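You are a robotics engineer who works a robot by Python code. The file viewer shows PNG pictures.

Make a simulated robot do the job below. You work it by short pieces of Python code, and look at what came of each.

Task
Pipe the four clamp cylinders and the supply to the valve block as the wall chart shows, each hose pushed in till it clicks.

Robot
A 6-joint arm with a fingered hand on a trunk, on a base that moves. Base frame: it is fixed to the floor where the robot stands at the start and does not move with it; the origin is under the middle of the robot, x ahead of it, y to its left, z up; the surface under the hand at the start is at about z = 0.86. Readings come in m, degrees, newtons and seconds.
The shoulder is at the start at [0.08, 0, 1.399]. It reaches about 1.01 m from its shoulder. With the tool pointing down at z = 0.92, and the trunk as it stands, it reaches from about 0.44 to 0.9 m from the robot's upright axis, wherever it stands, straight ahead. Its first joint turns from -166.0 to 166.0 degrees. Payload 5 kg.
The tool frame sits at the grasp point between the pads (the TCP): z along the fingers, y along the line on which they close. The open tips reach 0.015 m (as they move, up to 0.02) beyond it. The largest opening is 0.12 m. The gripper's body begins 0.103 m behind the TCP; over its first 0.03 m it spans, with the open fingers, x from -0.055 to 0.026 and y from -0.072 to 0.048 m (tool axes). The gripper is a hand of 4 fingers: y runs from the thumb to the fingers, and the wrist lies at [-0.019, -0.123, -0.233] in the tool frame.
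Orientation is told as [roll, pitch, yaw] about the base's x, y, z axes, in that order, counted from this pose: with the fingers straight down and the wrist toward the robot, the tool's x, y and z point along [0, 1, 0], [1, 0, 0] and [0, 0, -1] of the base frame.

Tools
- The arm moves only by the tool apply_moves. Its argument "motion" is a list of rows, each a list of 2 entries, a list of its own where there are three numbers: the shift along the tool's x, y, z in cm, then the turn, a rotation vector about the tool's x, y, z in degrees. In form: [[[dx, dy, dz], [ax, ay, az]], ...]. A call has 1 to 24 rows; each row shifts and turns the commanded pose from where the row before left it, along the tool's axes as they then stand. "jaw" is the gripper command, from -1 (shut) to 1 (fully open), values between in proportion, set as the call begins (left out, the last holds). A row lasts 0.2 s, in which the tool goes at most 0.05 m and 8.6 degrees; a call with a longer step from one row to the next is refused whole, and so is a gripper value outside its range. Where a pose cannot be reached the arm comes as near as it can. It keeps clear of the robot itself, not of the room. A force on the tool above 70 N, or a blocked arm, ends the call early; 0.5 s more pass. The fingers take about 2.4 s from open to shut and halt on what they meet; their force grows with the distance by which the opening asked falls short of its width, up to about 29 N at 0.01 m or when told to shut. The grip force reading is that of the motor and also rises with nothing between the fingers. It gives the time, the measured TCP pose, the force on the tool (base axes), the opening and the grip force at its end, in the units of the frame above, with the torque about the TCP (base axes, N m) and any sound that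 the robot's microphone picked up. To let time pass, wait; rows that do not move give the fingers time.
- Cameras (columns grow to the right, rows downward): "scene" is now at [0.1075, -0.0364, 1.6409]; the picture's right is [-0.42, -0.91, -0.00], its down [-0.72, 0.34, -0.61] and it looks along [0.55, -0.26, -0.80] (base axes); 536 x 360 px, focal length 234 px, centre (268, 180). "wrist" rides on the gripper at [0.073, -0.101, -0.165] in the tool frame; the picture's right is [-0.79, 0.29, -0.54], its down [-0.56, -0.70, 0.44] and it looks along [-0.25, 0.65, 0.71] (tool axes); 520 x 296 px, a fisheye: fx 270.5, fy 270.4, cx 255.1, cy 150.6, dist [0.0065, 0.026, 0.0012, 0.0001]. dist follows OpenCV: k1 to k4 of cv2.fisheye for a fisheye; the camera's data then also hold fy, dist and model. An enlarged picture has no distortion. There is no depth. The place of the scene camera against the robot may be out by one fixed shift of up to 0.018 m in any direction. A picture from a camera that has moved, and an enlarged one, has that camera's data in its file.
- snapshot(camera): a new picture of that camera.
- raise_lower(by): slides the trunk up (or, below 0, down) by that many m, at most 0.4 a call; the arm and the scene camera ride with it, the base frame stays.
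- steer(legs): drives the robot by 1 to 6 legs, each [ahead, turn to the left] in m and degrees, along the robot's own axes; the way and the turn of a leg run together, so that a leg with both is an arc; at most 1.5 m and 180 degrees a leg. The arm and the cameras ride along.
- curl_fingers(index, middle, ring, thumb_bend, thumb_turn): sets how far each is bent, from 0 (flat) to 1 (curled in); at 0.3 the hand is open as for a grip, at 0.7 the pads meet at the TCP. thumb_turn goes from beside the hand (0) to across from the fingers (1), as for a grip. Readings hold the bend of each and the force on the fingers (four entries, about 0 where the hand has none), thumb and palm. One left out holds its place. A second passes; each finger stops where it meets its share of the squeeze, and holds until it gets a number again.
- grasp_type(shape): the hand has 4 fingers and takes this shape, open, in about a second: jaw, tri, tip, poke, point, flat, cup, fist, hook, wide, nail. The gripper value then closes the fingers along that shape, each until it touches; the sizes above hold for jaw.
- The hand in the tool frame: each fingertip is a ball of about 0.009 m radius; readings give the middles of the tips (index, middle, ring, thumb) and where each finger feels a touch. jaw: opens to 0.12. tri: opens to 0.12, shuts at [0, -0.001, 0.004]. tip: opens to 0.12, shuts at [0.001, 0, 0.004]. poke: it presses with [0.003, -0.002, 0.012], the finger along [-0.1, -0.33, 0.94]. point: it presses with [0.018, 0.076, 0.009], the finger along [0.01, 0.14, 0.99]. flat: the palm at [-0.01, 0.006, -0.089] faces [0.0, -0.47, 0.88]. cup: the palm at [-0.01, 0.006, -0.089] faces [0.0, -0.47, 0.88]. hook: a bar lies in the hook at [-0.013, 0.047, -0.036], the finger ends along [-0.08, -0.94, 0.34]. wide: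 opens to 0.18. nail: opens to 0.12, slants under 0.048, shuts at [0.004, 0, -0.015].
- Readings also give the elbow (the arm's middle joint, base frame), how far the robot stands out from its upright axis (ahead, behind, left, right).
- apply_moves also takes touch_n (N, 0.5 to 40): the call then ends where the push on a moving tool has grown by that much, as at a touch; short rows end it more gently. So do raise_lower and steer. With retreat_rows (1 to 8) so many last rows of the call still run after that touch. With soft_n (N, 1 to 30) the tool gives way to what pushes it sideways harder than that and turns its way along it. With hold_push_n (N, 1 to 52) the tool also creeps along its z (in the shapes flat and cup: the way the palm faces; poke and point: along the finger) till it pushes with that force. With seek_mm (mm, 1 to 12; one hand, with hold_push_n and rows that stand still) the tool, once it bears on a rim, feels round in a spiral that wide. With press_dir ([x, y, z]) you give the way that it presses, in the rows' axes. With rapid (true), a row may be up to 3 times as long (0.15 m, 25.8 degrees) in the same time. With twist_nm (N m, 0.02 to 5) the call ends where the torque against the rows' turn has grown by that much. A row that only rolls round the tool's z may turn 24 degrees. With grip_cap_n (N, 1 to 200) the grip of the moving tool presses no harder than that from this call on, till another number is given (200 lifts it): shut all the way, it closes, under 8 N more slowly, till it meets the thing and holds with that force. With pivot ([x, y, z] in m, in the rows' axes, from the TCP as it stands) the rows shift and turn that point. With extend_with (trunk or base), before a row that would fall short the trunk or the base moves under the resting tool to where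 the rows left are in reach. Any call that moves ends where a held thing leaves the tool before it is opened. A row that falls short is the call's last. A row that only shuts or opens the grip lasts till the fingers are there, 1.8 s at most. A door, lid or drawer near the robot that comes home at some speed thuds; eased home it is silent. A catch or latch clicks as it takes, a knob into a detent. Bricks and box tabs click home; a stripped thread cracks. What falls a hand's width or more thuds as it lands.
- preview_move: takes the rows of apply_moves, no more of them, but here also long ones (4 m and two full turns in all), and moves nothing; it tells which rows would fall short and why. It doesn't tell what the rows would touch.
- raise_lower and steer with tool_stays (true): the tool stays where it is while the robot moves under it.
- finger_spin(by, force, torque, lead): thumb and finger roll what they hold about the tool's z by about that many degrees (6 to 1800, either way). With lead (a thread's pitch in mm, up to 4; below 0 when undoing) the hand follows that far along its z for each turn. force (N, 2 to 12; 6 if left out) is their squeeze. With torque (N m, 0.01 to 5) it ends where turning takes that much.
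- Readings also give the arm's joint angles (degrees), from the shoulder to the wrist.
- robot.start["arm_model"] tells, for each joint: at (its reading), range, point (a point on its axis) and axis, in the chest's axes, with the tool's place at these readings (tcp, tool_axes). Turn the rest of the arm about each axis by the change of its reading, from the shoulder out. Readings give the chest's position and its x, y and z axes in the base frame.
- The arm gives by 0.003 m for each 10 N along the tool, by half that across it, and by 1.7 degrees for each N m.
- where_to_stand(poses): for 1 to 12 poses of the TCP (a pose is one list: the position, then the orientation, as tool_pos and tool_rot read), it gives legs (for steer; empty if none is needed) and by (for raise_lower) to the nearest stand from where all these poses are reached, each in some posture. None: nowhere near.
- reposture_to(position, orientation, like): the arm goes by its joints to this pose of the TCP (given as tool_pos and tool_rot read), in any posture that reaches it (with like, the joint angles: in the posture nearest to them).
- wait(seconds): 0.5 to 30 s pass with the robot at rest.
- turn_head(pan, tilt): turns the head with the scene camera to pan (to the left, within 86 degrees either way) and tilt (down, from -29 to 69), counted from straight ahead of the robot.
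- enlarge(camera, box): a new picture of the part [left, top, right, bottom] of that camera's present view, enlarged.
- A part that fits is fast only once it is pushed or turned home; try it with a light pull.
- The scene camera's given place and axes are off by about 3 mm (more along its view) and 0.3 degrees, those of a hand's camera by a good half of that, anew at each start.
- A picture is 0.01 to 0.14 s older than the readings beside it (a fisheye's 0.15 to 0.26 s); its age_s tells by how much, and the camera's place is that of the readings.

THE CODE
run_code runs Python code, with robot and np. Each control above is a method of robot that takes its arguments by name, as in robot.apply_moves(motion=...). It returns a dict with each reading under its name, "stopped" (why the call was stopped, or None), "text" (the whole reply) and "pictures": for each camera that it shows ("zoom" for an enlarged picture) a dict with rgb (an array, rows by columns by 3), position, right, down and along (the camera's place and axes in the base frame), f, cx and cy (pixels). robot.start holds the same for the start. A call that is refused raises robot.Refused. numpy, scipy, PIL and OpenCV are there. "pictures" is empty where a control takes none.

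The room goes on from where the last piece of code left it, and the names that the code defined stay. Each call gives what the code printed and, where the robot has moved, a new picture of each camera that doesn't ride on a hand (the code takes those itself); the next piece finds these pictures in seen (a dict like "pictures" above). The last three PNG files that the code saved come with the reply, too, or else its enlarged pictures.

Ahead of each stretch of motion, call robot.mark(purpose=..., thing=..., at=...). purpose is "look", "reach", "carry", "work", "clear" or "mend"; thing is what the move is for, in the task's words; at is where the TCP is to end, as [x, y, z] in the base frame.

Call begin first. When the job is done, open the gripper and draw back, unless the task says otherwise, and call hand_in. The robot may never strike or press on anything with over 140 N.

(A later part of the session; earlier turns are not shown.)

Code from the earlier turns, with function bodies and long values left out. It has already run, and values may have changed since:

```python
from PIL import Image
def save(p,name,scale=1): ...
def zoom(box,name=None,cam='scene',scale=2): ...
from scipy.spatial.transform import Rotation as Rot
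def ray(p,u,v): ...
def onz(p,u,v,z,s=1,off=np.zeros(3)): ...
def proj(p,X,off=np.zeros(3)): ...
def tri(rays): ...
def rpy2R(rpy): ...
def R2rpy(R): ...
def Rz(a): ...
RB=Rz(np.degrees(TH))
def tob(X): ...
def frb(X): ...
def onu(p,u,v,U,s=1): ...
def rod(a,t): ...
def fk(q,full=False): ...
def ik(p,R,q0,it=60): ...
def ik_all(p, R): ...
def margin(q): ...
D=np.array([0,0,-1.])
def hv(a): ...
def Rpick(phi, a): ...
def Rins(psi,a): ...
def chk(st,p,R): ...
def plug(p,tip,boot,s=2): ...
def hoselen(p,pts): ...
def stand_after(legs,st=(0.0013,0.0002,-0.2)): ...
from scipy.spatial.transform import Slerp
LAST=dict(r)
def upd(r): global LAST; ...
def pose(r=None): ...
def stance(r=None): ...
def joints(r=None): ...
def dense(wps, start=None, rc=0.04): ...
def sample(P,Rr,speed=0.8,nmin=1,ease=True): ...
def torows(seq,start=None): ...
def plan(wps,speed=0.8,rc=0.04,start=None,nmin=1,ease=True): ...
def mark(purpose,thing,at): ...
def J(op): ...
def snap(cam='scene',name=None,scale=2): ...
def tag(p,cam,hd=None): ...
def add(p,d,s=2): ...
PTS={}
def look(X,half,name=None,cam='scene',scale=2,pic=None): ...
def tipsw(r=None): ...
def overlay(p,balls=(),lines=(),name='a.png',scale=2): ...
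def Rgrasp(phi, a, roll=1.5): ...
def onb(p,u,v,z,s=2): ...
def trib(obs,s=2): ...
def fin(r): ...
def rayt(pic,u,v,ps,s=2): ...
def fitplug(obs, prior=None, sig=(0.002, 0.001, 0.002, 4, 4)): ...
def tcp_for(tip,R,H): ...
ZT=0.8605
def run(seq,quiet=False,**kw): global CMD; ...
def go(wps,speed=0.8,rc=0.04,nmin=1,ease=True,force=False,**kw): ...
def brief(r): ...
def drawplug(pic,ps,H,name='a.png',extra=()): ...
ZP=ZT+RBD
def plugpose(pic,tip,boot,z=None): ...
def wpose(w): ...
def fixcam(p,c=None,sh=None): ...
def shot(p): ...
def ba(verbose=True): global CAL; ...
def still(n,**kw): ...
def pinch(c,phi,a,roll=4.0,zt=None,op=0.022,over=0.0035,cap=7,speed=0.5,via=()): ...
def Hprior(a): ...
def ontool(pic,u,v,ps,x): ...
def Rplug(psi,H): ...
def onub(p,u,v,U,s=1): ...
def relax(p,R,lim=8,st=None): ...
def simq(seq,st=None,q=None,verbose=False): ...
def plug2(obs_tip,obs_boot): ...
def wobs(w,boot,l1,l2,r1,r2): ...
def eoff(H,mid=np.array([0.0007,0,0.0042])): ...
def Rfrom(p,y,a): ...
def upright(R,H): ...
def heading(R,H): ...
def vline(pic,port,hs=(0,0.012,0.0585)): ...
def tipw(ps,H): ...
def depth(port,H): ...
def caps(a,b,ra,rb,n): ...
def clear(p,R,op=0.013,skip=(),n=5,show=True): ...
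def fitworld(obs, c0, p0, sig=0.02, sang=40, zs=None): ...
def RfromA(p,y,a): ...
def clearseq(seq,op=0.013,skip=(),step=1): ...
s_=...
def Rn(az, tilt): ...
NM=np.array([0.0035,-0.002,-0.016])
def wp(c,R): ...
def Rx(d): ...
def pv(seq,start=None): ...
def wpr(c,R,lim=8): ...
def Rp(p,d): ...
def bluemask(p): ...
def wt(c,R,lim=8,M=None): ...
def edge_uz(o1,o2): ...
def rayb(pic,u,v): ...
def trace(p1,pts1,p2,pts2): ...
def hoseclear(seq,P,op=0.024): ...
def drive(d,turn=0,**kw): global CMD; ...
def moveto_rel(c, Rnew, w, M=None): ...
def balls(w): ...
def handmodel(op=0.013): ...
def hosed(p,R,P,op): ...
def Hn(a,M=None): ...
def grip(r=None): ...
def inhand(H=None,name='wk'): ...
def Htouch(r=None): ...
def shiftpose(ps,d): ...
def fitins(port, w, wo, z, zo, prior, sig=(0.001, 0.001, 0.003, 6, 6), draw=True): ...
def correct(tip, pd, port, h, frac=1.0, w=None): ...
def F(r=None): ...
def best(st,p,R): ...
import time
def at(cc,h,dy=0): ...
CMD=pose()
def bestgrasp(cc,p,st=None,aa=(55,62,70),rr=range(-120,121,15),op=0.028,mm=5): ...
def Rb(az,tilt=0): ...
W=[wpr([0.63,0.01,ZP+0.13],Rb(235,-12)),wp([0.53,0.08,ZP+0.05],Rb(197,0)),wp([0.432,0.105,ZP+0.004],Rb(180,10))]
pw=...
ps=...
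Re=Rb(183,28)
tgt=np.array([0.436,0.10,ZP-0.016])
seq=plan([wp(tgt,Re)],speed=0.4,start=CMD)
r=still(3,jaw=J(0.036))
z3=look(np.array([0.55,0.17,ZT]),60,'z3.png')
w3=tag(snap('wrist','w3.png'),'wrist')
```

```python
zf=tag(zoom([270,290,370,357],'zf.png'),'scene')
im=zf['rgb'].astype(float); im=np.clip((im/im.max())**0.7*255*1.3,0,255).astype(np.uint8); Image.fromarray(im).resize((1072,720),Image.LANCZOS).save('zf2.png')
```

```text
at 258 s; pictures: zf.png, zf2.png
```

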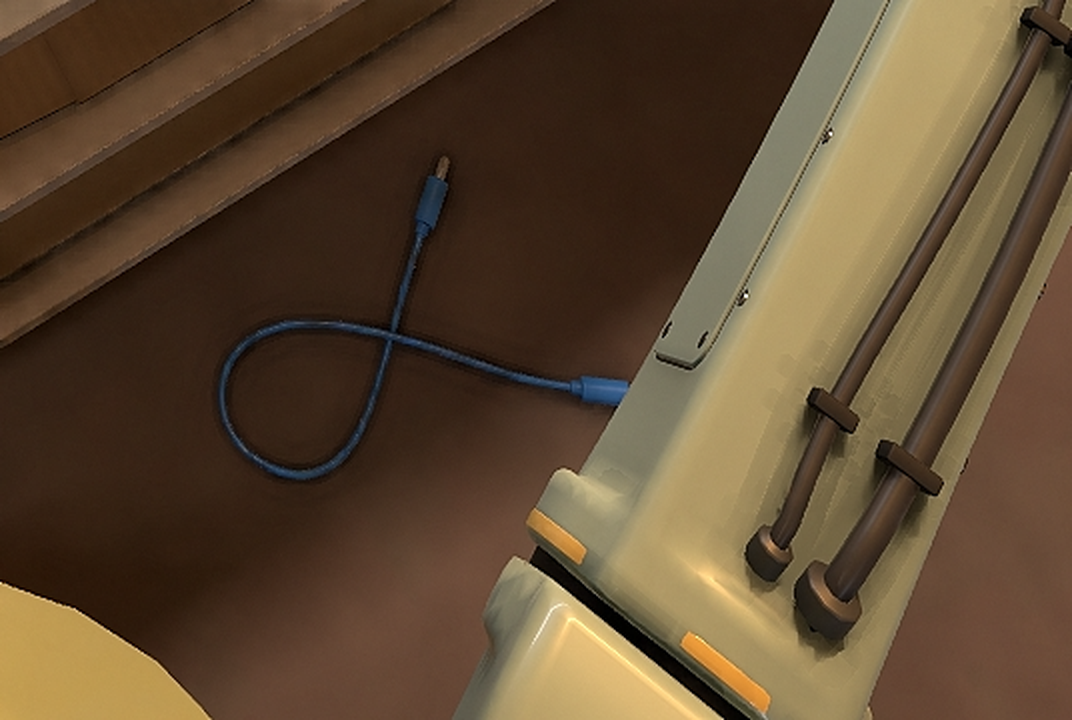

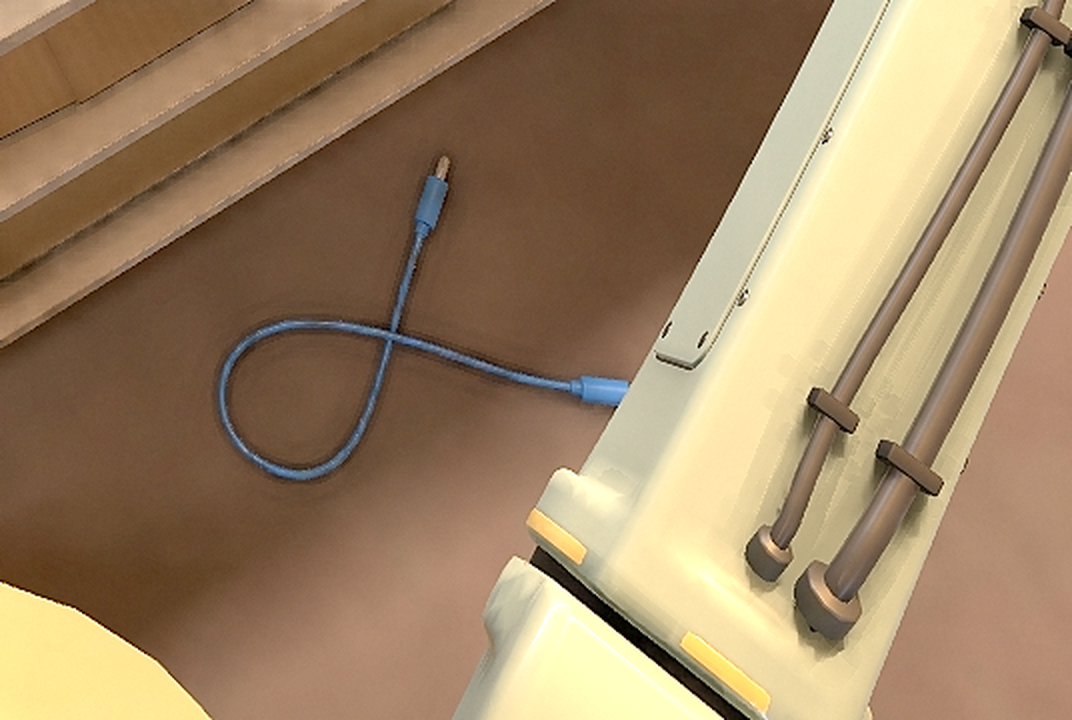

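```python
cA,phA=plugpose(zf,(445,157),(421,238),z=0.006)
b=onb(zf,570,386,0.006); e=onb(zf,628,393,0.006); print(b,e,np.degrees(np.arctan2(*(e-b)[1::-1])))
for uv in [(392,336),(300,325),(222,400),(300,474),(360,430)]: print(uv,onb(zf,*uv,0.002))
print(stance())
cB=b+hv(np.degrees(np.arctan2(*(e-b)[1::-1])))*0.018; phB=np.degrees(np.arctan2(*(e-b)[1::-1]))
for vb in (0.667,0.8,0.9):
  for zc_ in (0.725,0.8):
    print(vb,zc_,best((0.142,vb,-90.66,zc_),*wp(cB,Rb(phB))))
ps_=wp(cB,Rb(phB)); 
def rd(ps): return [float(x) for x in frb(ps[0])]+[float(x) for x in R2rpy(RB@ps[1])]
print(robot.where_to_stand(poses=[rd(ps_)])['text'])
print(robot.start['arm_model'] if False else '', LAST['stands out'], LAST['trunk travel left (down, up)'])
```

```text
plug [0.4491 0.1552 0.006 ] phi -53.1 len 0.0477
[0.3353 0.1406 0.006 ] [0.3167 0.114  0.006 ] -124.90858337364357
(392, 336) [0.4049 0.2138 0.002 ]
(300, 325) [0.4351 0.2571 0.002 ]
(222, 400) [0.4254 0.3167 0.002 ]
(300, 474) [0.3744 0.2978 0.002 ]
(360, 430) [0.3756 0.2565 0.002 ]
(np.float64(0.14193878878751745), np.float64(0.6662936141353394), np.float64(-90.64736690372088), np.float64(1.3989))
0.667 0.725 (60, array([-11.,   7.,  72.,  31., -55., -58.]))
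0.667 0.8 (47, array([-11.,  14.,  49.,  40., -42., -70.]))
0.8 0.725 (26, array([ -8.,  35.,  28.,  40., -44., -73.]))
0.8 0.8 None
0.9 0.725 None
0.9 0.8 None
legs: []
by: -0.6
 [0.642, 0.296, 0.338, 0.338] [-0.678, 0.162]
at 258 s; pictures: scene
```

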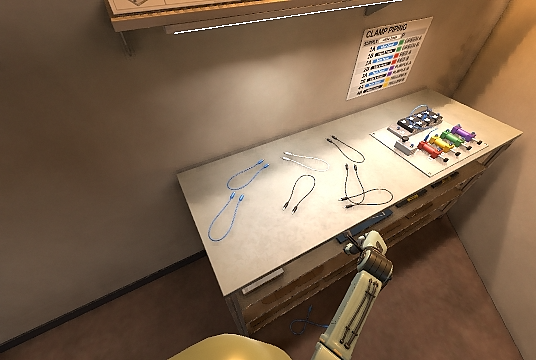

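```python
SHAPE='nail'
def RA(ze,a):
    s,c=np.sin(np.radians(a)),np.cos(np.radians(a)); z=c*hv(ze)+s*D; x=c*D-s*hv(ze); return np.column_stack([x,np.cross(z,x),z])
for port in ('pA','gA','yA','pB','rB','S'):
    print(port)
    for typ in 'AB':
      for a in (0,10,20,30,40):
        row=[]
        for ze in range(-105,61,15):
            R=RA(ze,a) if typ=='A' else Rins(ze,a)
            c=PTS[port]+[0,0,0.021]; d=clear(c-R@NM,R,0.02,skip=[('*',port+'fit')],show=False)
            row.append('%4.0f'%(d[0]*1000))
        print(typ,a,' '.join(row))
print('ze  ',' '.join('%4d'%z for z in range(-105,61,15)))
```

```text
pA
A 0  -16  -16  -16  -12   -8   -8   -8  -13  -13  -13  -13  -13
A 10  -16  -16    9   15   17   18   19   14   12   12   16   17
A 20    3    7   24   24   24   24   24   24   24   23   23   24
A 30   24   24   24   24   24   24   24   24   24   24   24   24
A 40   24   24   24   24   24   23   23   23   23   23   24   24
B 0  -52  -53  -21  -38  -35  -31  -20  -19  -20  -13   -6   -0
B 10  -36  -25   -9  -29  -17  -14  -12  -13   -9   -8   -1    6
B 20  -26   -2    7   -5   -3   -8   -5   -2   -1   -0    6   12
B 30    1   12   14    7    4   -1    4    5    7    8   14   18
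B 40   17   20   21   15   11    7   11   13   14   17   22   23
gA
A 0  -16  -16  -16  -13   -8   -8   -8  -16  -16  -13  -13  -13
A 10  -16  -16    9   14   17   17   19    9    9   12   15   17
A 20    2    6   24   24   24   24   24   24   24   23   23   24
A 30   24   24   24   24   24   23   23   23   23   23   24   24
A 40   24   24   24   24   24   23   23   23   23   23   24   24
B 0  -44  -27  -41  -45  -35  -31  -20  -19  -20  -13  -16  -21
B 10  -18  -15  -24  -28  -16  -15  -12  -13   -9   -8  -10  -20
B 20   -8   -2   -4  -17   -3   -8   -6   -2   -1   -0   -0   -0
B 30    8   12   14    7    4   -1    4    5    7    8   13    7
B 40   17   20   21   15   11    7   11   13   14   17   16   15
yA
A 0  -18  -19  -18  -13   -8   -8   -8  -16  -16  -16  -16  -16
A 10  -16  -19  -18    2   13   17   18    8    2  -16  -16  -16
A 20    0   -3   -8    4   14   19   23   23   16   -3    7   -7
A 30   14   12    7   11   16   20   23   23   23   22   24   21
A 40   24   24   21   21   22   22   23   23   23   23   23   24
B 0  -18  -30  -42  -39  -21  -23  -20  -19  -20  -13  -16  -21
B 10  -18  -19  -28  -14  -17  -14  -12  -13   -9   -8  -10  -20
B 20  -18  -16   -4   -3   -4   -8   -5   -3   -1   -0   -0   -0
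B 30  -18  -13    1    7    4   -0    4    5    7    8   12    7
B 40   -9   -2    9   15   12    8   11   13   15   17   16   15
pB
A 0  -16   -8   -3    7   16   22   24   24    5  -13  -13  -13
A 10  -16   14   12   17   23   24   24   24   24   17   17   17
A 20   11   24   24   24   24   24   24   24   24   24   24   24
A 30   24   24   24   24   24   24   24   24   24   24   24   24
A 40   24   24   24   24   24   24   24   24   24   24   24   24
B 0  -51  -37  -32  -39  -28  -12  -12  -12  -12  -10   -2   -1
B 10  -18  -15  -17  -12   -6   -6   -5   -5   -5   -3    4    5
B 20   -8   -2    3    4    1    1    2    2    3    5   10   11
B 30    8   12   16   12    8    8    9   10   11   13   17   18
B 40   17   20   21   21   16   16   17   18   20   22   23   23
rB
A 0  -13   -8   22   24   23   24   24   24    4  -13  -16  -16
A 10   16   20   24   24   24   24   24   24   24   14  -16  -16
A 20   16   22   24   24   24   24   24   24   24   24   11   -7
A 30   16   21   24   24   24   24   24   24   24   24   24   21
A 40   16   21   24   24   24   24   24   24   24   24   24   24
B 0  -23   -1   -3  -11  -12  -12  -12  -12  -12   -9   -9  -19
B 10   -8    5    4   -4   -6   -6   -5   -5   -5   -3   -4   -8
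B 20    8   11   10    4    1    1    2    2    3    5    6   -1
B 30   10   16   17   12    8    8    9   10   11   13   12    6
B 40   10   16   23   20   16   16   17   18   20   22   16   14
S
A 0  -11  -11  -11  -11   -6   -6  -10  -15  -16  -16  -16  -18
A 10   -2   -2   -0    7   12   17   20    3   -2  -16  -16  -14
A 20    0    0    1    7   12   17   22   22   16   -6    0   -1
A 30    2    2    3    8   12   17   22   24   18   10   10    8
A 40    2    2    3    8   12   17   22   24   20   16   12    8
B 0   -6   -6  -10   -5   -9   -4    1   -2   -4  -10  -17  -23
B 10   -3   -3   -3   -1   -2    2    7    4    1   -7   -8  -16
B 20   -1   -1    1    4    5    8   13   10    7    3    1  -10
B 30    1    1    2    7   12   15   20   17   13   11   10  -10
B 40    2    2    3    8   12   17   21   23   20   17   10   -6
ze   -105  -90  -75  -60  -45  -30  -15    0   15   30   45   60
at 258 s; pictures: none, as the robot has not moved
```

```python
Rg=Rb(phB); pre=wp(cB+[0,0,0.62+0.06],Rg)
seq=plan([(CMD[0]+[-0.05,0.005,-0.01],Slerp([0,1],Rot.from_matrix([CMD[1],Rg]))(0.3).as_matrix()),pre],speed=0.7,start=CMD); print(simq(seq)); clearseq(seq,0.036)
mark('mend','fallen blue hose',wp(cB,Rg)[0])
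r=run(seq,jaw=J(0.024))
if not r['stopped']:
    for k in range(2):
        r=upd(robot.raise_lower(by=-0.31)); CMD=pose(); print(r['stopped'],pose()[0],stance(),r['stands out'])
        if r['stopped']: break
time.sleep(0.3)
w1=tag(zoom([165,110,335,280],'w1.png',cam='wrist'),'wrist'); overlay(w1,[(cB,0.006,'red')]+balls(w1),name='w1o.png')
```

```text
{'n': 12, 'margin': 48.1, 'err': 0.0, 'step': 8.9, 'elbowz': 9.0, 'wristz': 1.031, 'wall': 0.809, 'q': array([-10.5,   7. ,  73.1,  30.9, -56.3, -57.2])}
  min clearance 47 mm index-table at row 0 of 12
t 260.5 p [0.3233 0.1203 0.6703] F [-0.2 -0.3  0. ] grip 0.0 q [-10.3   6.9  73.4  30.9 -56.4 -57.4] stop: None []
  err mm [-1.4 -1.5  0.3] deg 0.28
None [0.3228 0.1205 0.3613] (np.float64(0.1421119261547656), np.float64(0.6648479227948167), np.float64(-90.64736690372088), np.float64(1.0914)) [0.612, 0.296, 0.338, 0.338]
None [0.3232 0.1214 0.0511] (np.float64(0.14244202912028314), np.float64(0.6650949694142156), np.float64(-90.64736690372088), np.float64(0.7786)) [0.612, 0.296, 0.338, 0.338]
at 269 s; pictures: scene, w1.png, w1o.png
```

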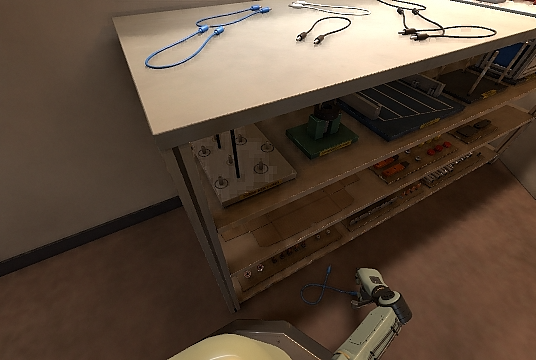

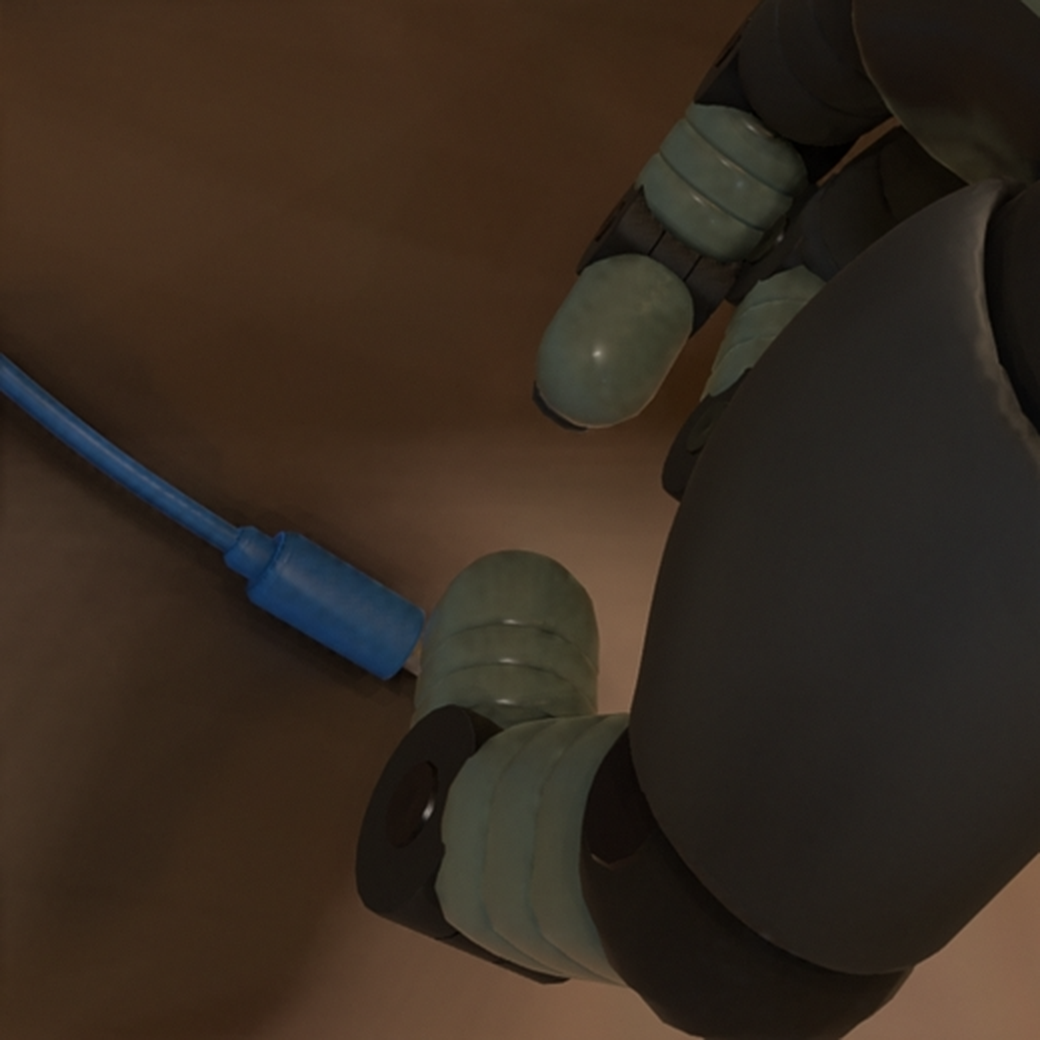

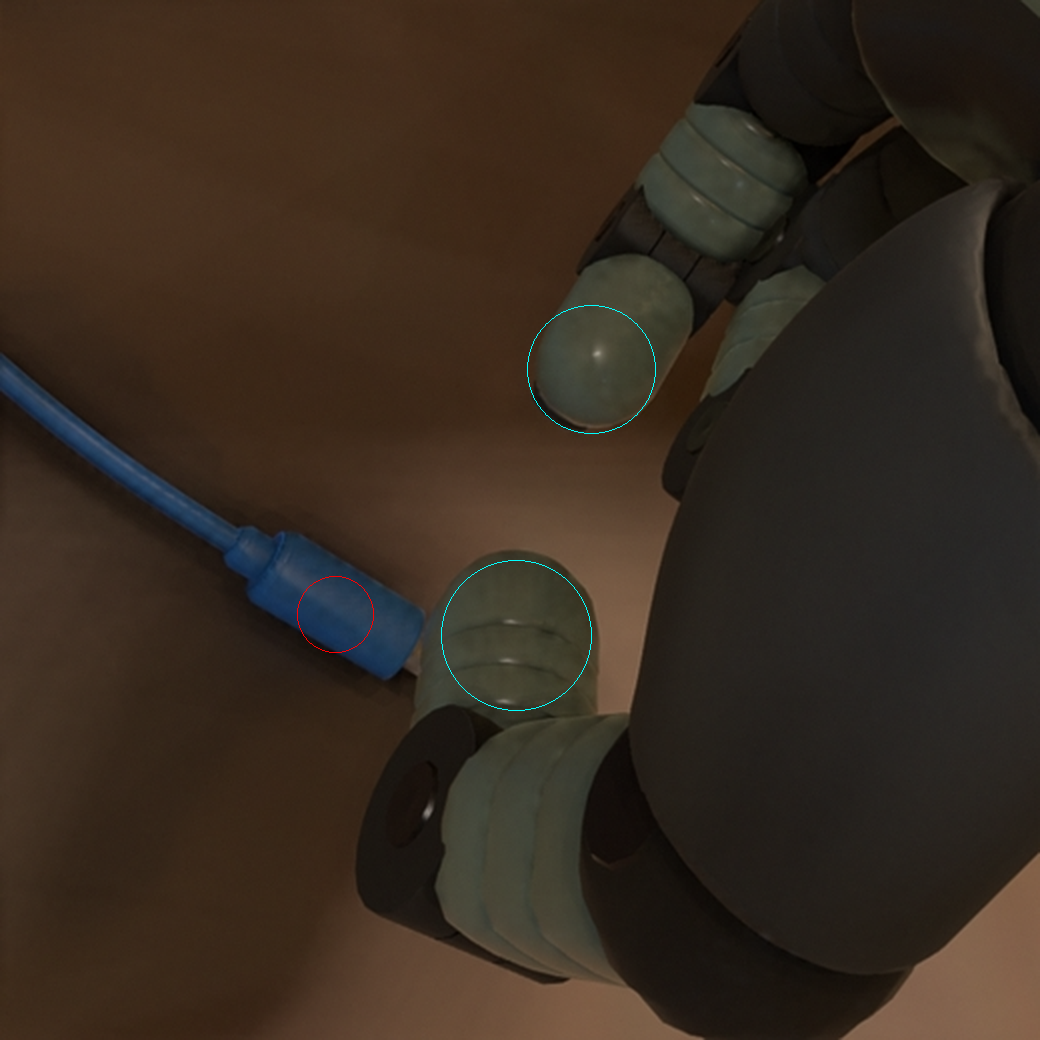

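```python
c,p=fitworld([(w1,'pt',237,548,0.0),(w1,'sil',310,539,0.006),(w1,'sil',418,607,0.006),(w1,'sil',256,603,0.006),(w1,'sil',380,677,0.006)],cB,hv(phB),sig=0.005,sang=6,zs=[(0.006,0.006,0.0004),(0.032,0.006,0.0004)])
phi=np.degrees(np.arctan2(p[1],p[0])); Rg=Rb(phi); cg=c-p*0.002
P_,R_=wpose(w1); print('wpose-CMD',P_-CMD[0])
def nailland(cg,Rg,zs,hover=0.016):
    seq=plan([wp([cg[0],cg[1],zs+hover],Rg)],speed=0.5,start=CMD); r=run(seq,quiet=True)
    if r['stopped']: print(r['stopped']); return r
    seq=[(CMD[0]+[0,0,-0.002*k],CMD[1]) for k in range(1,int((hover-0.006)/0.002)+2)]
    r=run(seq,touch_n=3,quiet=True); fin(r); return r
r=nailland(cg,Rg,0.0)
w2=inhand(name='w2')
```

```text
C [0.3268 0.126  0.006 ] p [-0.5669 -0.8238 -0.0003] az -124.5 el -0.0 sd mm [0.8 0.9 0.3] deg [0.9 1.1] maxres 2.4
wpose-CMD [ 0.     -0.001   0.0002]
  tips [0.0038, 0.0212, -0.0149] [0.0029, -0.0219, -0.0167] ff [1.6, 0.1, 0.1, 0.0, 0.0, 0.0] touch [[0.0089, 0.0152, -0.0062], None, None, None] open 0.0236 grip 0.1 F [0.  0.4 1.7] z 0.0083 0.0103 t 271.9 stopped in row 5: the force on the tool changed by as much as was asked; the commanded pose now lies on the row's line, as far along as the tool got []
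at 272 s; pictures: scene, w2.png
```

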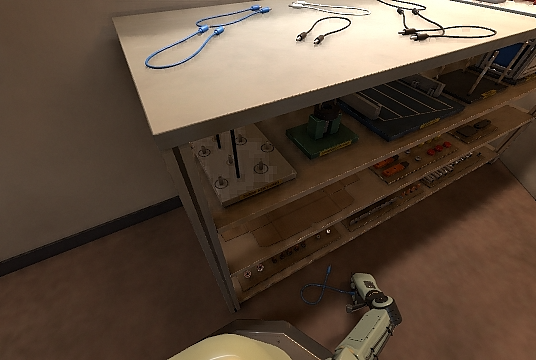

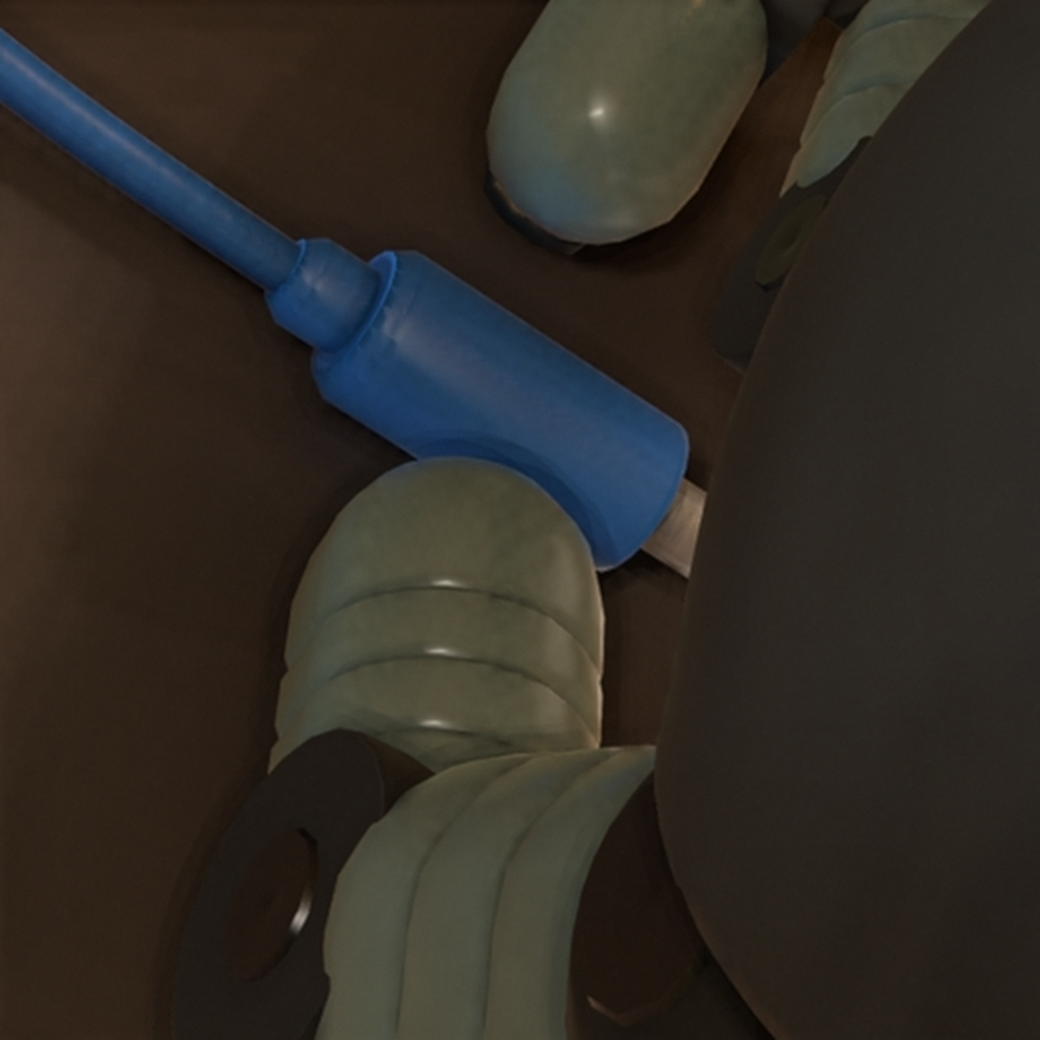

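```python
r=still(3,jaw=-1,grip_cap_n=6,hold_push_n=3); CMD=pose(); fin(r)
c0=CMD[0]+CMD[1]@NM
seq=[(CMD[0]+[0,0,0.005],CMD[1]),(CMD[0]+[0,0,0.011],CMD[1])]
seq+=plan([wp(c0+[-0.01,0,0.1],Rb(phi,0)),wpr([0.29,0.10,0.47],Rb(255,-20))],speed=0.7,rc=0.05,start=seq[-1]); print(simq(seq))
r=run(seq,grip_cap_n=9); grip(r)
w2=inhand(name='w2')
```

```text
tips [0.0053, 0.011, -0.0153] [0.003, -0.0151, -0.017] ff [4.9, 0.0, 0.0, 0.0, 4.4, 0.1] touch [[0.0056, 0.0059, -0.0122], None, None, [0.0028, -0.0081, -0.0139]] open 0.0078 grip 5.3 F [-0.7 -0.1  2.7] z 0.0075 0.0093 t 274.4 None []
{'n': 17, 'margin': 8.1, 'err': 0.0, 'step': 7.7, 'elbowz': 9.0, 'wristz': 0.671, 'wall': 0.892, 'q': array([  -6.3,   19.1,  127.8,   30.3, -106.9,  -55.7])}
t 278.2 p [0.2906 0.0916 0.4574] F [-0.2  0.1 -0.5] grip 8.9 q [  -6.3   19.2  127.8   30.3 -107.1  -55.6] stop: None []
  err mm [0.5 1.6 0.6] deg 0.29
  t 278.2 open 4.1 ff 7.4 0.0 6.8 palm 0.1 grip 8.9 | [  6.5  10.3 -13.7] d [-1.1 -6.4  0.4] | [  3.2 -13.9 -16.7] d [0.2 7.1 2.5]  []
at 278 s; pictures: scene, w2.png
```

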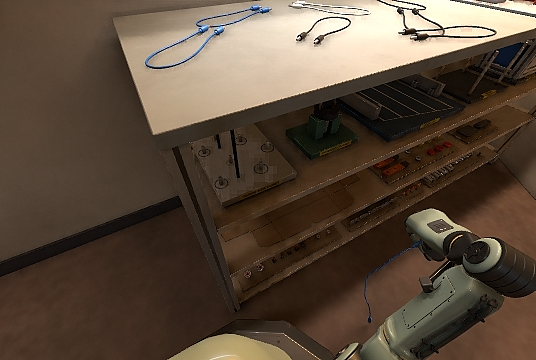

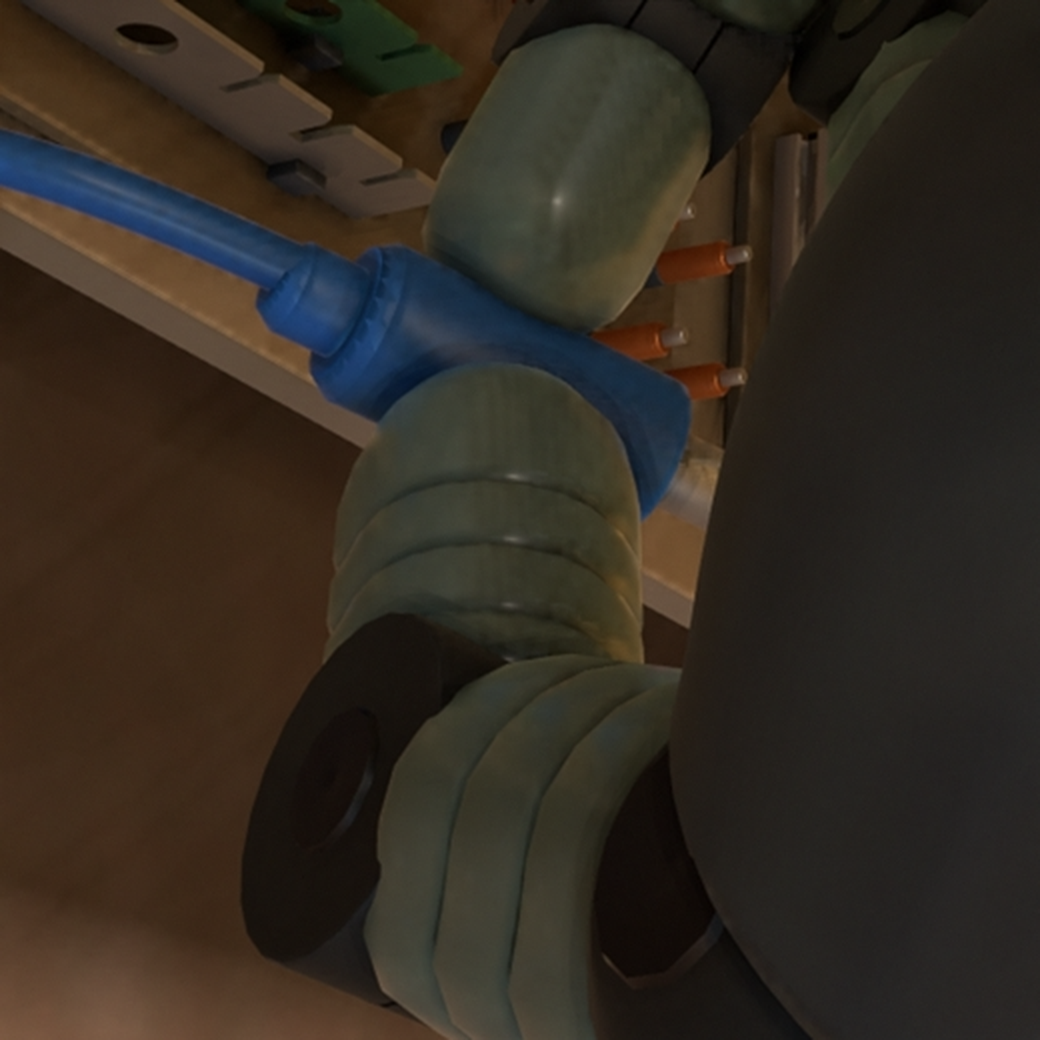

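```python
for by in (0.31,0.31):
    r=upd(robot.raise_lower(by=by)); CMD=pose(); grip(r)
    if r['stopped']: break
print(pose()[0],stance())
def bestq(st,p,R):
    s=[q for q in chk(st,p,R) if q[2]>11]
    return (round(margin(s[0])),np.round(s[0])) if s else None
for u_ in (0.6,0.75,0.83,0.95):
  for dv in (0.1,0.25,0.4):
    row=[]
    for ph in range(-180,180,20):
        b=best((0.142,0.3+dv,-90,1.399),*wp([u_,0.3,ZP+0.003],Rn(ph,-15))); row.append('%4s'%(b[0] if b else '-'))
    print('u %.2f dv %.2f'%(u_,dv),''.join(row))
print('phi            ',''.join('%4d'%p_ for p_ in range(-180,180,20)))
zq=look(CMD[0]+[0,0,-0.2],70,'zq.png')
```

```text
t 284.9 open 4.5 ff 8.1 0.0 7.6 palm 0.1 grip 9.2 | [  6.5   9.9 -14.8] d [-2.5 -6.5  3.4] | [  3.7 -13.8 -16. ] d [0.2 6.6 1.5]  []
  t 289.1 open 4.5 ff 8.0 0.0 7.6 palm 0.1 grip 8.9 | [  6.5   9.9 -14.8] d [-2.9 -6.5  3.6] | [  3.7 -13.8 -16. ] d [0.3 6.6 1.8]  []
[0.2902 0.0884 1.0755] (np.float64(0.14178182318924795), np.float64(0.6646008761754176), np.float64(-90.64736690372088), np.float64(1.3994))
u 0.60 dv 0.10    -   -   -   -   -   -   -   -   1  12  26  30  29  31  33  23  13   4
u 0.60 dv 0.25    -   -   -   -   -   -   -   1  12  25  34  33  35  35  25  16   7   -
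u 0.60 dv 0.40    -   -   -   -   -   -   4  14  25  36  44  45  40  32  23  16  10  11
u 0.75 dv 0.10    -   -   -   -   -   -   -   6  12  21  32  42  47  47  41  33  26  22
u 0.75 dv 0.25    -   -   -   -   -   -  15  13  20  30  40  47  49  45  38  31  26   -
u 0.75 dv 0.40    -   -   -   -   -   -   -  25  32  41  49  53  52  47  37   -   -   -
u 0.83 dv 0.10    -   -   -   -   -   -   -   -  25  29  38  47  53  53  49  44   -   -
u 0.83 dv 0.25    -   -   -   -   -   -   -   -  31  37  46  53  56  53  44   -   -   -
u 0.83 dv 0.40    -   -   -   -   -   -   -   -   -  43  53  54  46  24   -   -   -   -
u 0.95 dv 0.10    -   -   -   -   -   -   -   -   -   -   -  24  29   -   -   -   -   -
u 0.95 dv 0.25    -   -   -   -   -   -   -   -   -   -   -   -   -   -   -   -   -   -
u 0.95 dv 0.40    -   -   -   -   -   -   -   -   -   -   -   -   -   -   -   -   -   -
phi             -180-160-140-120-100 -80 -60 -40 -20   0  20  40  60  80 100 120 140 160
at 289 s; pictures: scene, zq.png
```

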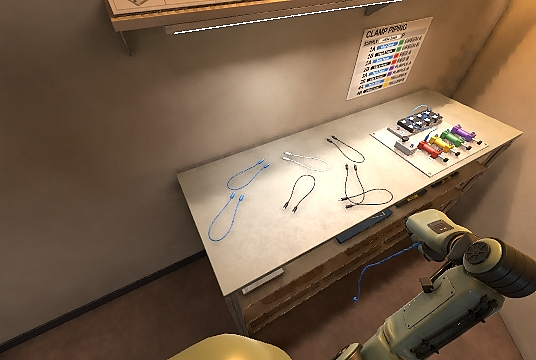

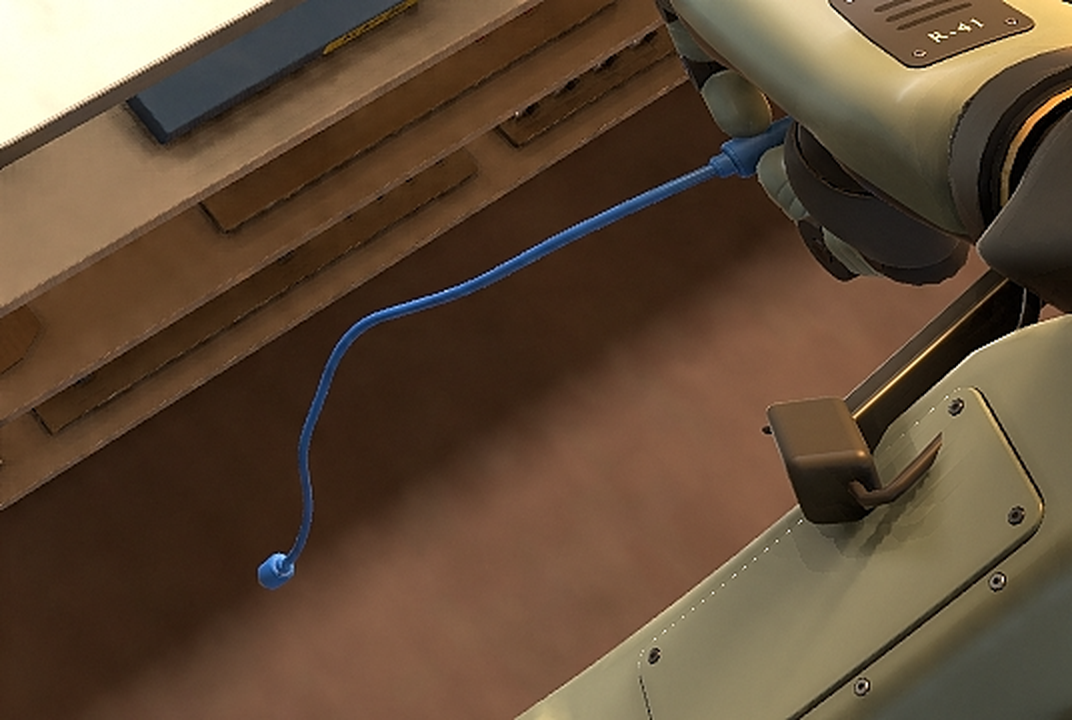

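```python
W=[wpr([0.32,0.13,1.30],Rb(255,-42)),wpr([0.42,0.18,1.37],Rb(260,-50)),wpr([0.655,0.33,1.36],Rb(265,-55)),wpr([0.635,0.29,1.18],Rb(250,-35)),wp([0.57,0.18,0.94],Rb(220,-12)),wp([0.565,0.165,ZP+0.012],Rb(210,0))]
seq=plan(W,speed=0.75,rc=0.05,start=CMD); print(simq(seq)); 
mark('mend','fallen blue hose back onto the bench',W[-1][0])
s_=simq(seq); assert s_['margin']>0 and s_['err']<0.002
r=run(seq); grip(r)
z3=look(np.array([0.65,0.3,ZT]),70,'z3.png'); w3=inhand(name='w3')
```

```text
{'n': 33, 'margin': -6.9, 'err': 0.0, 'step': 7.8, 'elbowz': 1.08, 'wristz': 1.479, 'wall': 0.558, 'q': array([-47.1,  14.8,  95.2, -10.2, -74.4,  16.1])}
Traceback (most recent call last):
  File "code179", line 4, in <module>
    s_=simq(seq); assert s_['margin']>0 and s_['err']<0.002
                         ^^^^^^^^^^^^^^^^^^^^^^^^^^^^^^^^^^
AssertionError
at 289 s; pictures: none, as the robot has not moved
```

```python
simq(seq,verbose=True)
```

```text
[0.292 0.09  1.088] [  -7.   19.  129.   30. -107.  -55.] 0.0
[0.296 0.094 1.119] [  -8.   20.  134.   29. -107.  -55.] 0.0
[0.301 0.098 1.156] [  -9.   21.  139.   28. -107.  -54.] 0.0
[0.306 0.102 1.192] [ -10.   23.  143.   26. -107.  -54.] 0.0
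[0.311 0.107 1.228] [ -12.   25.  146.   24. -107.  -54.] 0.0
[0.317 0.111 1.264] [ -13.   27.  149.   22. -107.  -55.] 0.0
[0.333 0.12  1.297] [ -18.   30.  152.   18. -108.  -56.] 0.0
[0.357 0.133 1.321] [ -24.   32.  153.   11. -108.  -58.] 0.0
[0.385 0.146 1.342] [ -31.   34.  154.    3. -108.  -60.] 0.0
[0.414 0.162 1.358] [ -39.   36.  154.   -4. -108.  -63.] 0.0
[0.445 0.18  1.365] [ -46.   37.  152.  -12. -108.  -66.] 0.0
[0.477 0.2   1.365] [ -54.   39.  150.  -19. -109.  -67.] 0.0
[0.508 0.219 1.363] [ -60.   40.  147.  -24. -109.  -68.] 0.0
[0.539 0.239 1.361] [ -65.   41.  143.  -29. -109.  -68.] 0.0
[0.57  0.259 1.36 ] [ -70.   43.  139.  -33. -108.  -67.] 0.0
[0.601 0.279 1.358] [ -74.   44.  135.  -36. -108.  -66.] 0.0
[0.632 0.299 1.353] [ -78.   46.  130.  -39. -107.  -63.] 0.0
[0.65  0.307 1.325] [ -79.   45.  126.  -39. -107.  -58.] 0.0
[0.648 0.301 1.289] [ -77.   42.  125.  -37. -108.  -52.] 0.0
[0.643 0.294 1.253] [ -75.   39.  124.  -35. -108.  -46.] 0.0
[0.639 0.287 1.217] [ -73.   36.  123.  -33. -108.  -40.] 0.0
[0.634 0.279 1.181] [ -71.   34.  122.  -30. -107.  -35.] 0.0
[0.626 0.268 1.147] [ -69.   31.  120.  -28. -105.  -29.] 0.0
[0.618 0.254 1.113] [ -66.   28.  119.  -26. -103.  -24.] 0.0
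[0.609 0.24  1.08 ] [ -64.   25.  117.  -24. -100.  -18.] 0.0
[0.6   0.226 1.047] [-61.  23. 115. -23. -97. -13.] 0.0
[0.591 0.212 1.014] [-59.  21. 112. -21. -94.  -8.] 0.0
[0.582 0.198 0.981] [-56.  19. 109. -19. -90.  -4.] 0.0
[0.573 0.184 0.948] [-54.  18. 105. -17. -87.   1.] 0.0
[0.566 0.173 0.915] [-51.  17. 101. -15. -83.   6.] 0.0
[0.564 0.167 0.888] [-49.  16.  98. -13. -79.  11.] 0.0
[0.563 0.163 0.869] [-48.  15.  96. -11. -75.  15.] 0.0
[0.563 0.162 0.863] [-47.  15.  95. -10. -74.  16.] 0.0
at 289 s; pictures: none, as the robot has not moved
```

```python
W=[wpr([0.32,0.05,1.27],Rb(255,-42)),wpr([0.44,0.08,1.365],Rb(260,-50)),wpr([0.655,0.33,1.36],Rb(265,-55)),wpr([0.635,0.29,1.18],Rb(250,-35)),wp([0.57,0.18,0.94],Rb(220,-12)),wp([0.565,0.165,ZP+0.012],Rb(210,0))]
seq=plan(W,speed=0.75,rc=0.05,start=CMD); s_=simq(seq); print(s_); assert s_['margin']>0 and s_['err']<0.002
r=run(seq); grip(r)
z3=look(np.array([0.65,0.3,ZT]),70,'z3.png'); w3=inhand(name='w3')
```

```text
{'n': 34, 'margin': 3.5, 'err': 0.0, 'step': 6.0, 'elbowz': 1.08, 'wristz': 1.484, 'wall': 0.558, 'q': array([-47.1,  14.8,  95.2, -10.2, -74.4,  16.1])}
t 298.0 p [0.5627 0.1623 0.8648] F [0.1 0.9 0.5] grip 9.0 q [-47.2  14.5  96.  -10.3 -74.3  16. ] stop: None []
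  err mm [-0.2  0.8  2.3] deg 0.52
  t 298.0 open 4.5 ff 8.6 0.0 7.6 palm 0.1 grip 9.0 | [  6.5   9.9 -14.8] d [-2.9 -5.7  3.3] | [  4.3 -14.1 -15.4] d [-0.4  6.9  1.8]  []
at 298 s; pictures: scene, z3.png, w3.png
```

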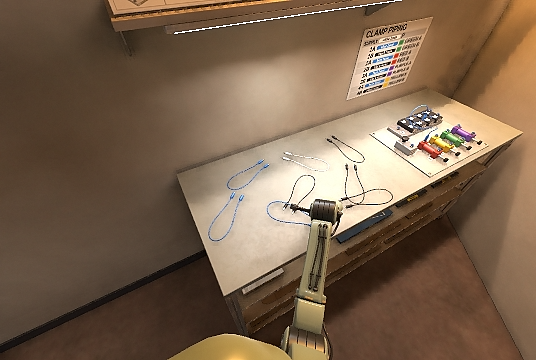

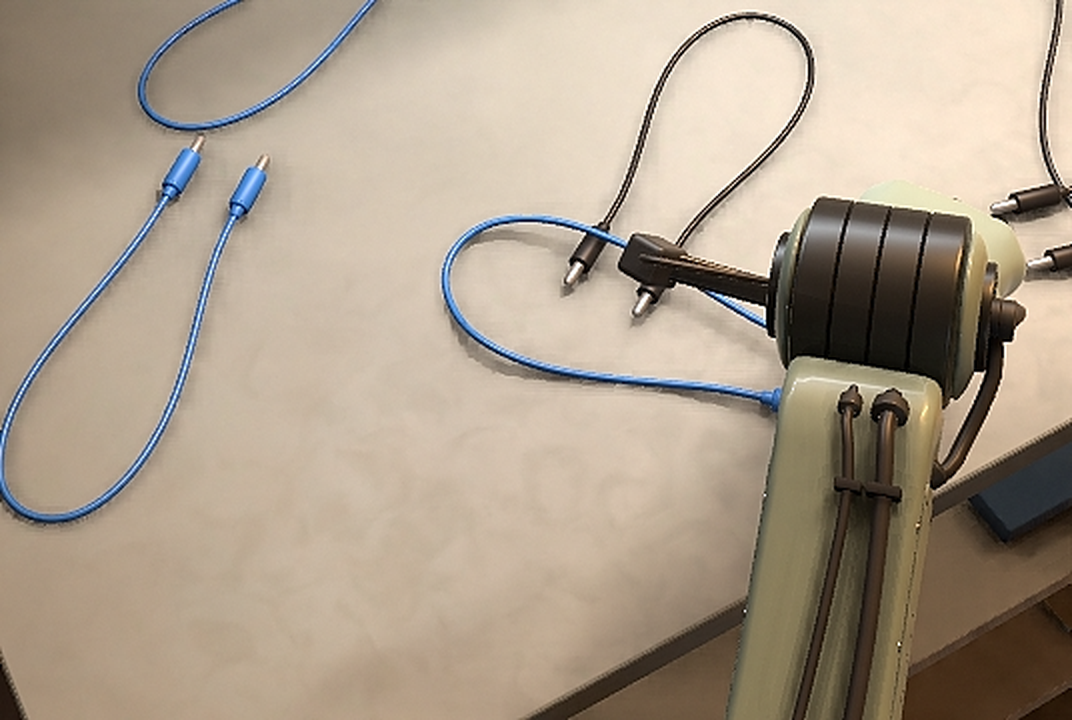

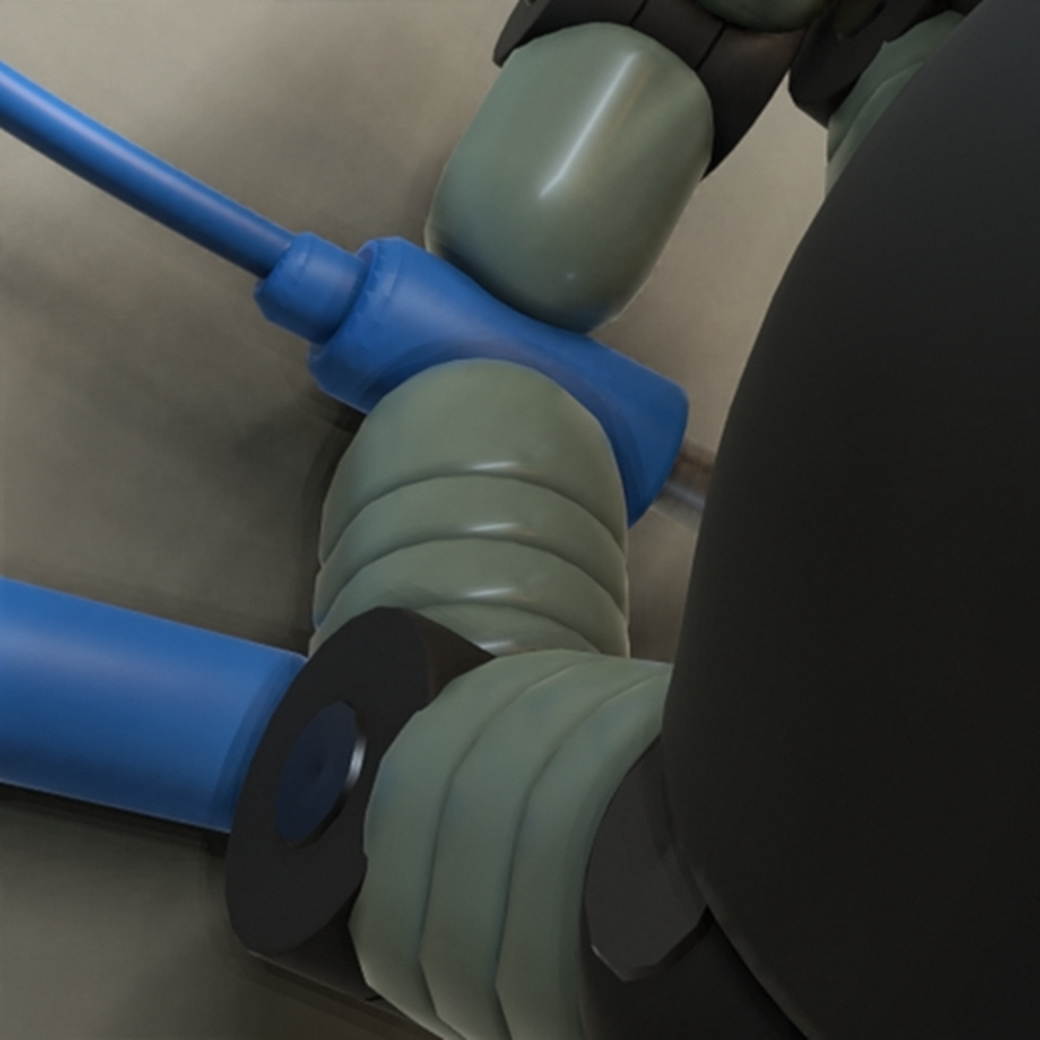

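```python
wq=tag(zoom([185,140,335,290],'wq.png',cam='wrist'),'wrist'); P_,R_=wpose(wq); L=[];Bs=[]
for a,col in ((0,'red'),(25,'orange'),(35,'yellow'),(45,'lime'),(60,'cyan')):
    d=np.array([-np.cos(np.radians(a)),0,np.sin(np.radians(a))]); Bs.append((P_+R_@(NM+d*0.0305),0.003,col)); Bs.append((P_+R_@(NM+d*0.04),0.006,col))
for a,col in ((10,'white'),(25,'magenta')):
    d=np.array([np.cos(np.radians(a)),0,np.sin(np.radians(a))]); Bs.append((P_+R_@(NM+d*0.0305),0.003,col)); Bs.append((P_+R_@(NM+d*0.04),0.006,col))
overlay(wq,Bs,name='wqo.png'); w4=tag(snap('wrist','w4.png'),'wrist')
```

```text
at 298 s; pictures: wq.png, wqo.png, w4.png
```

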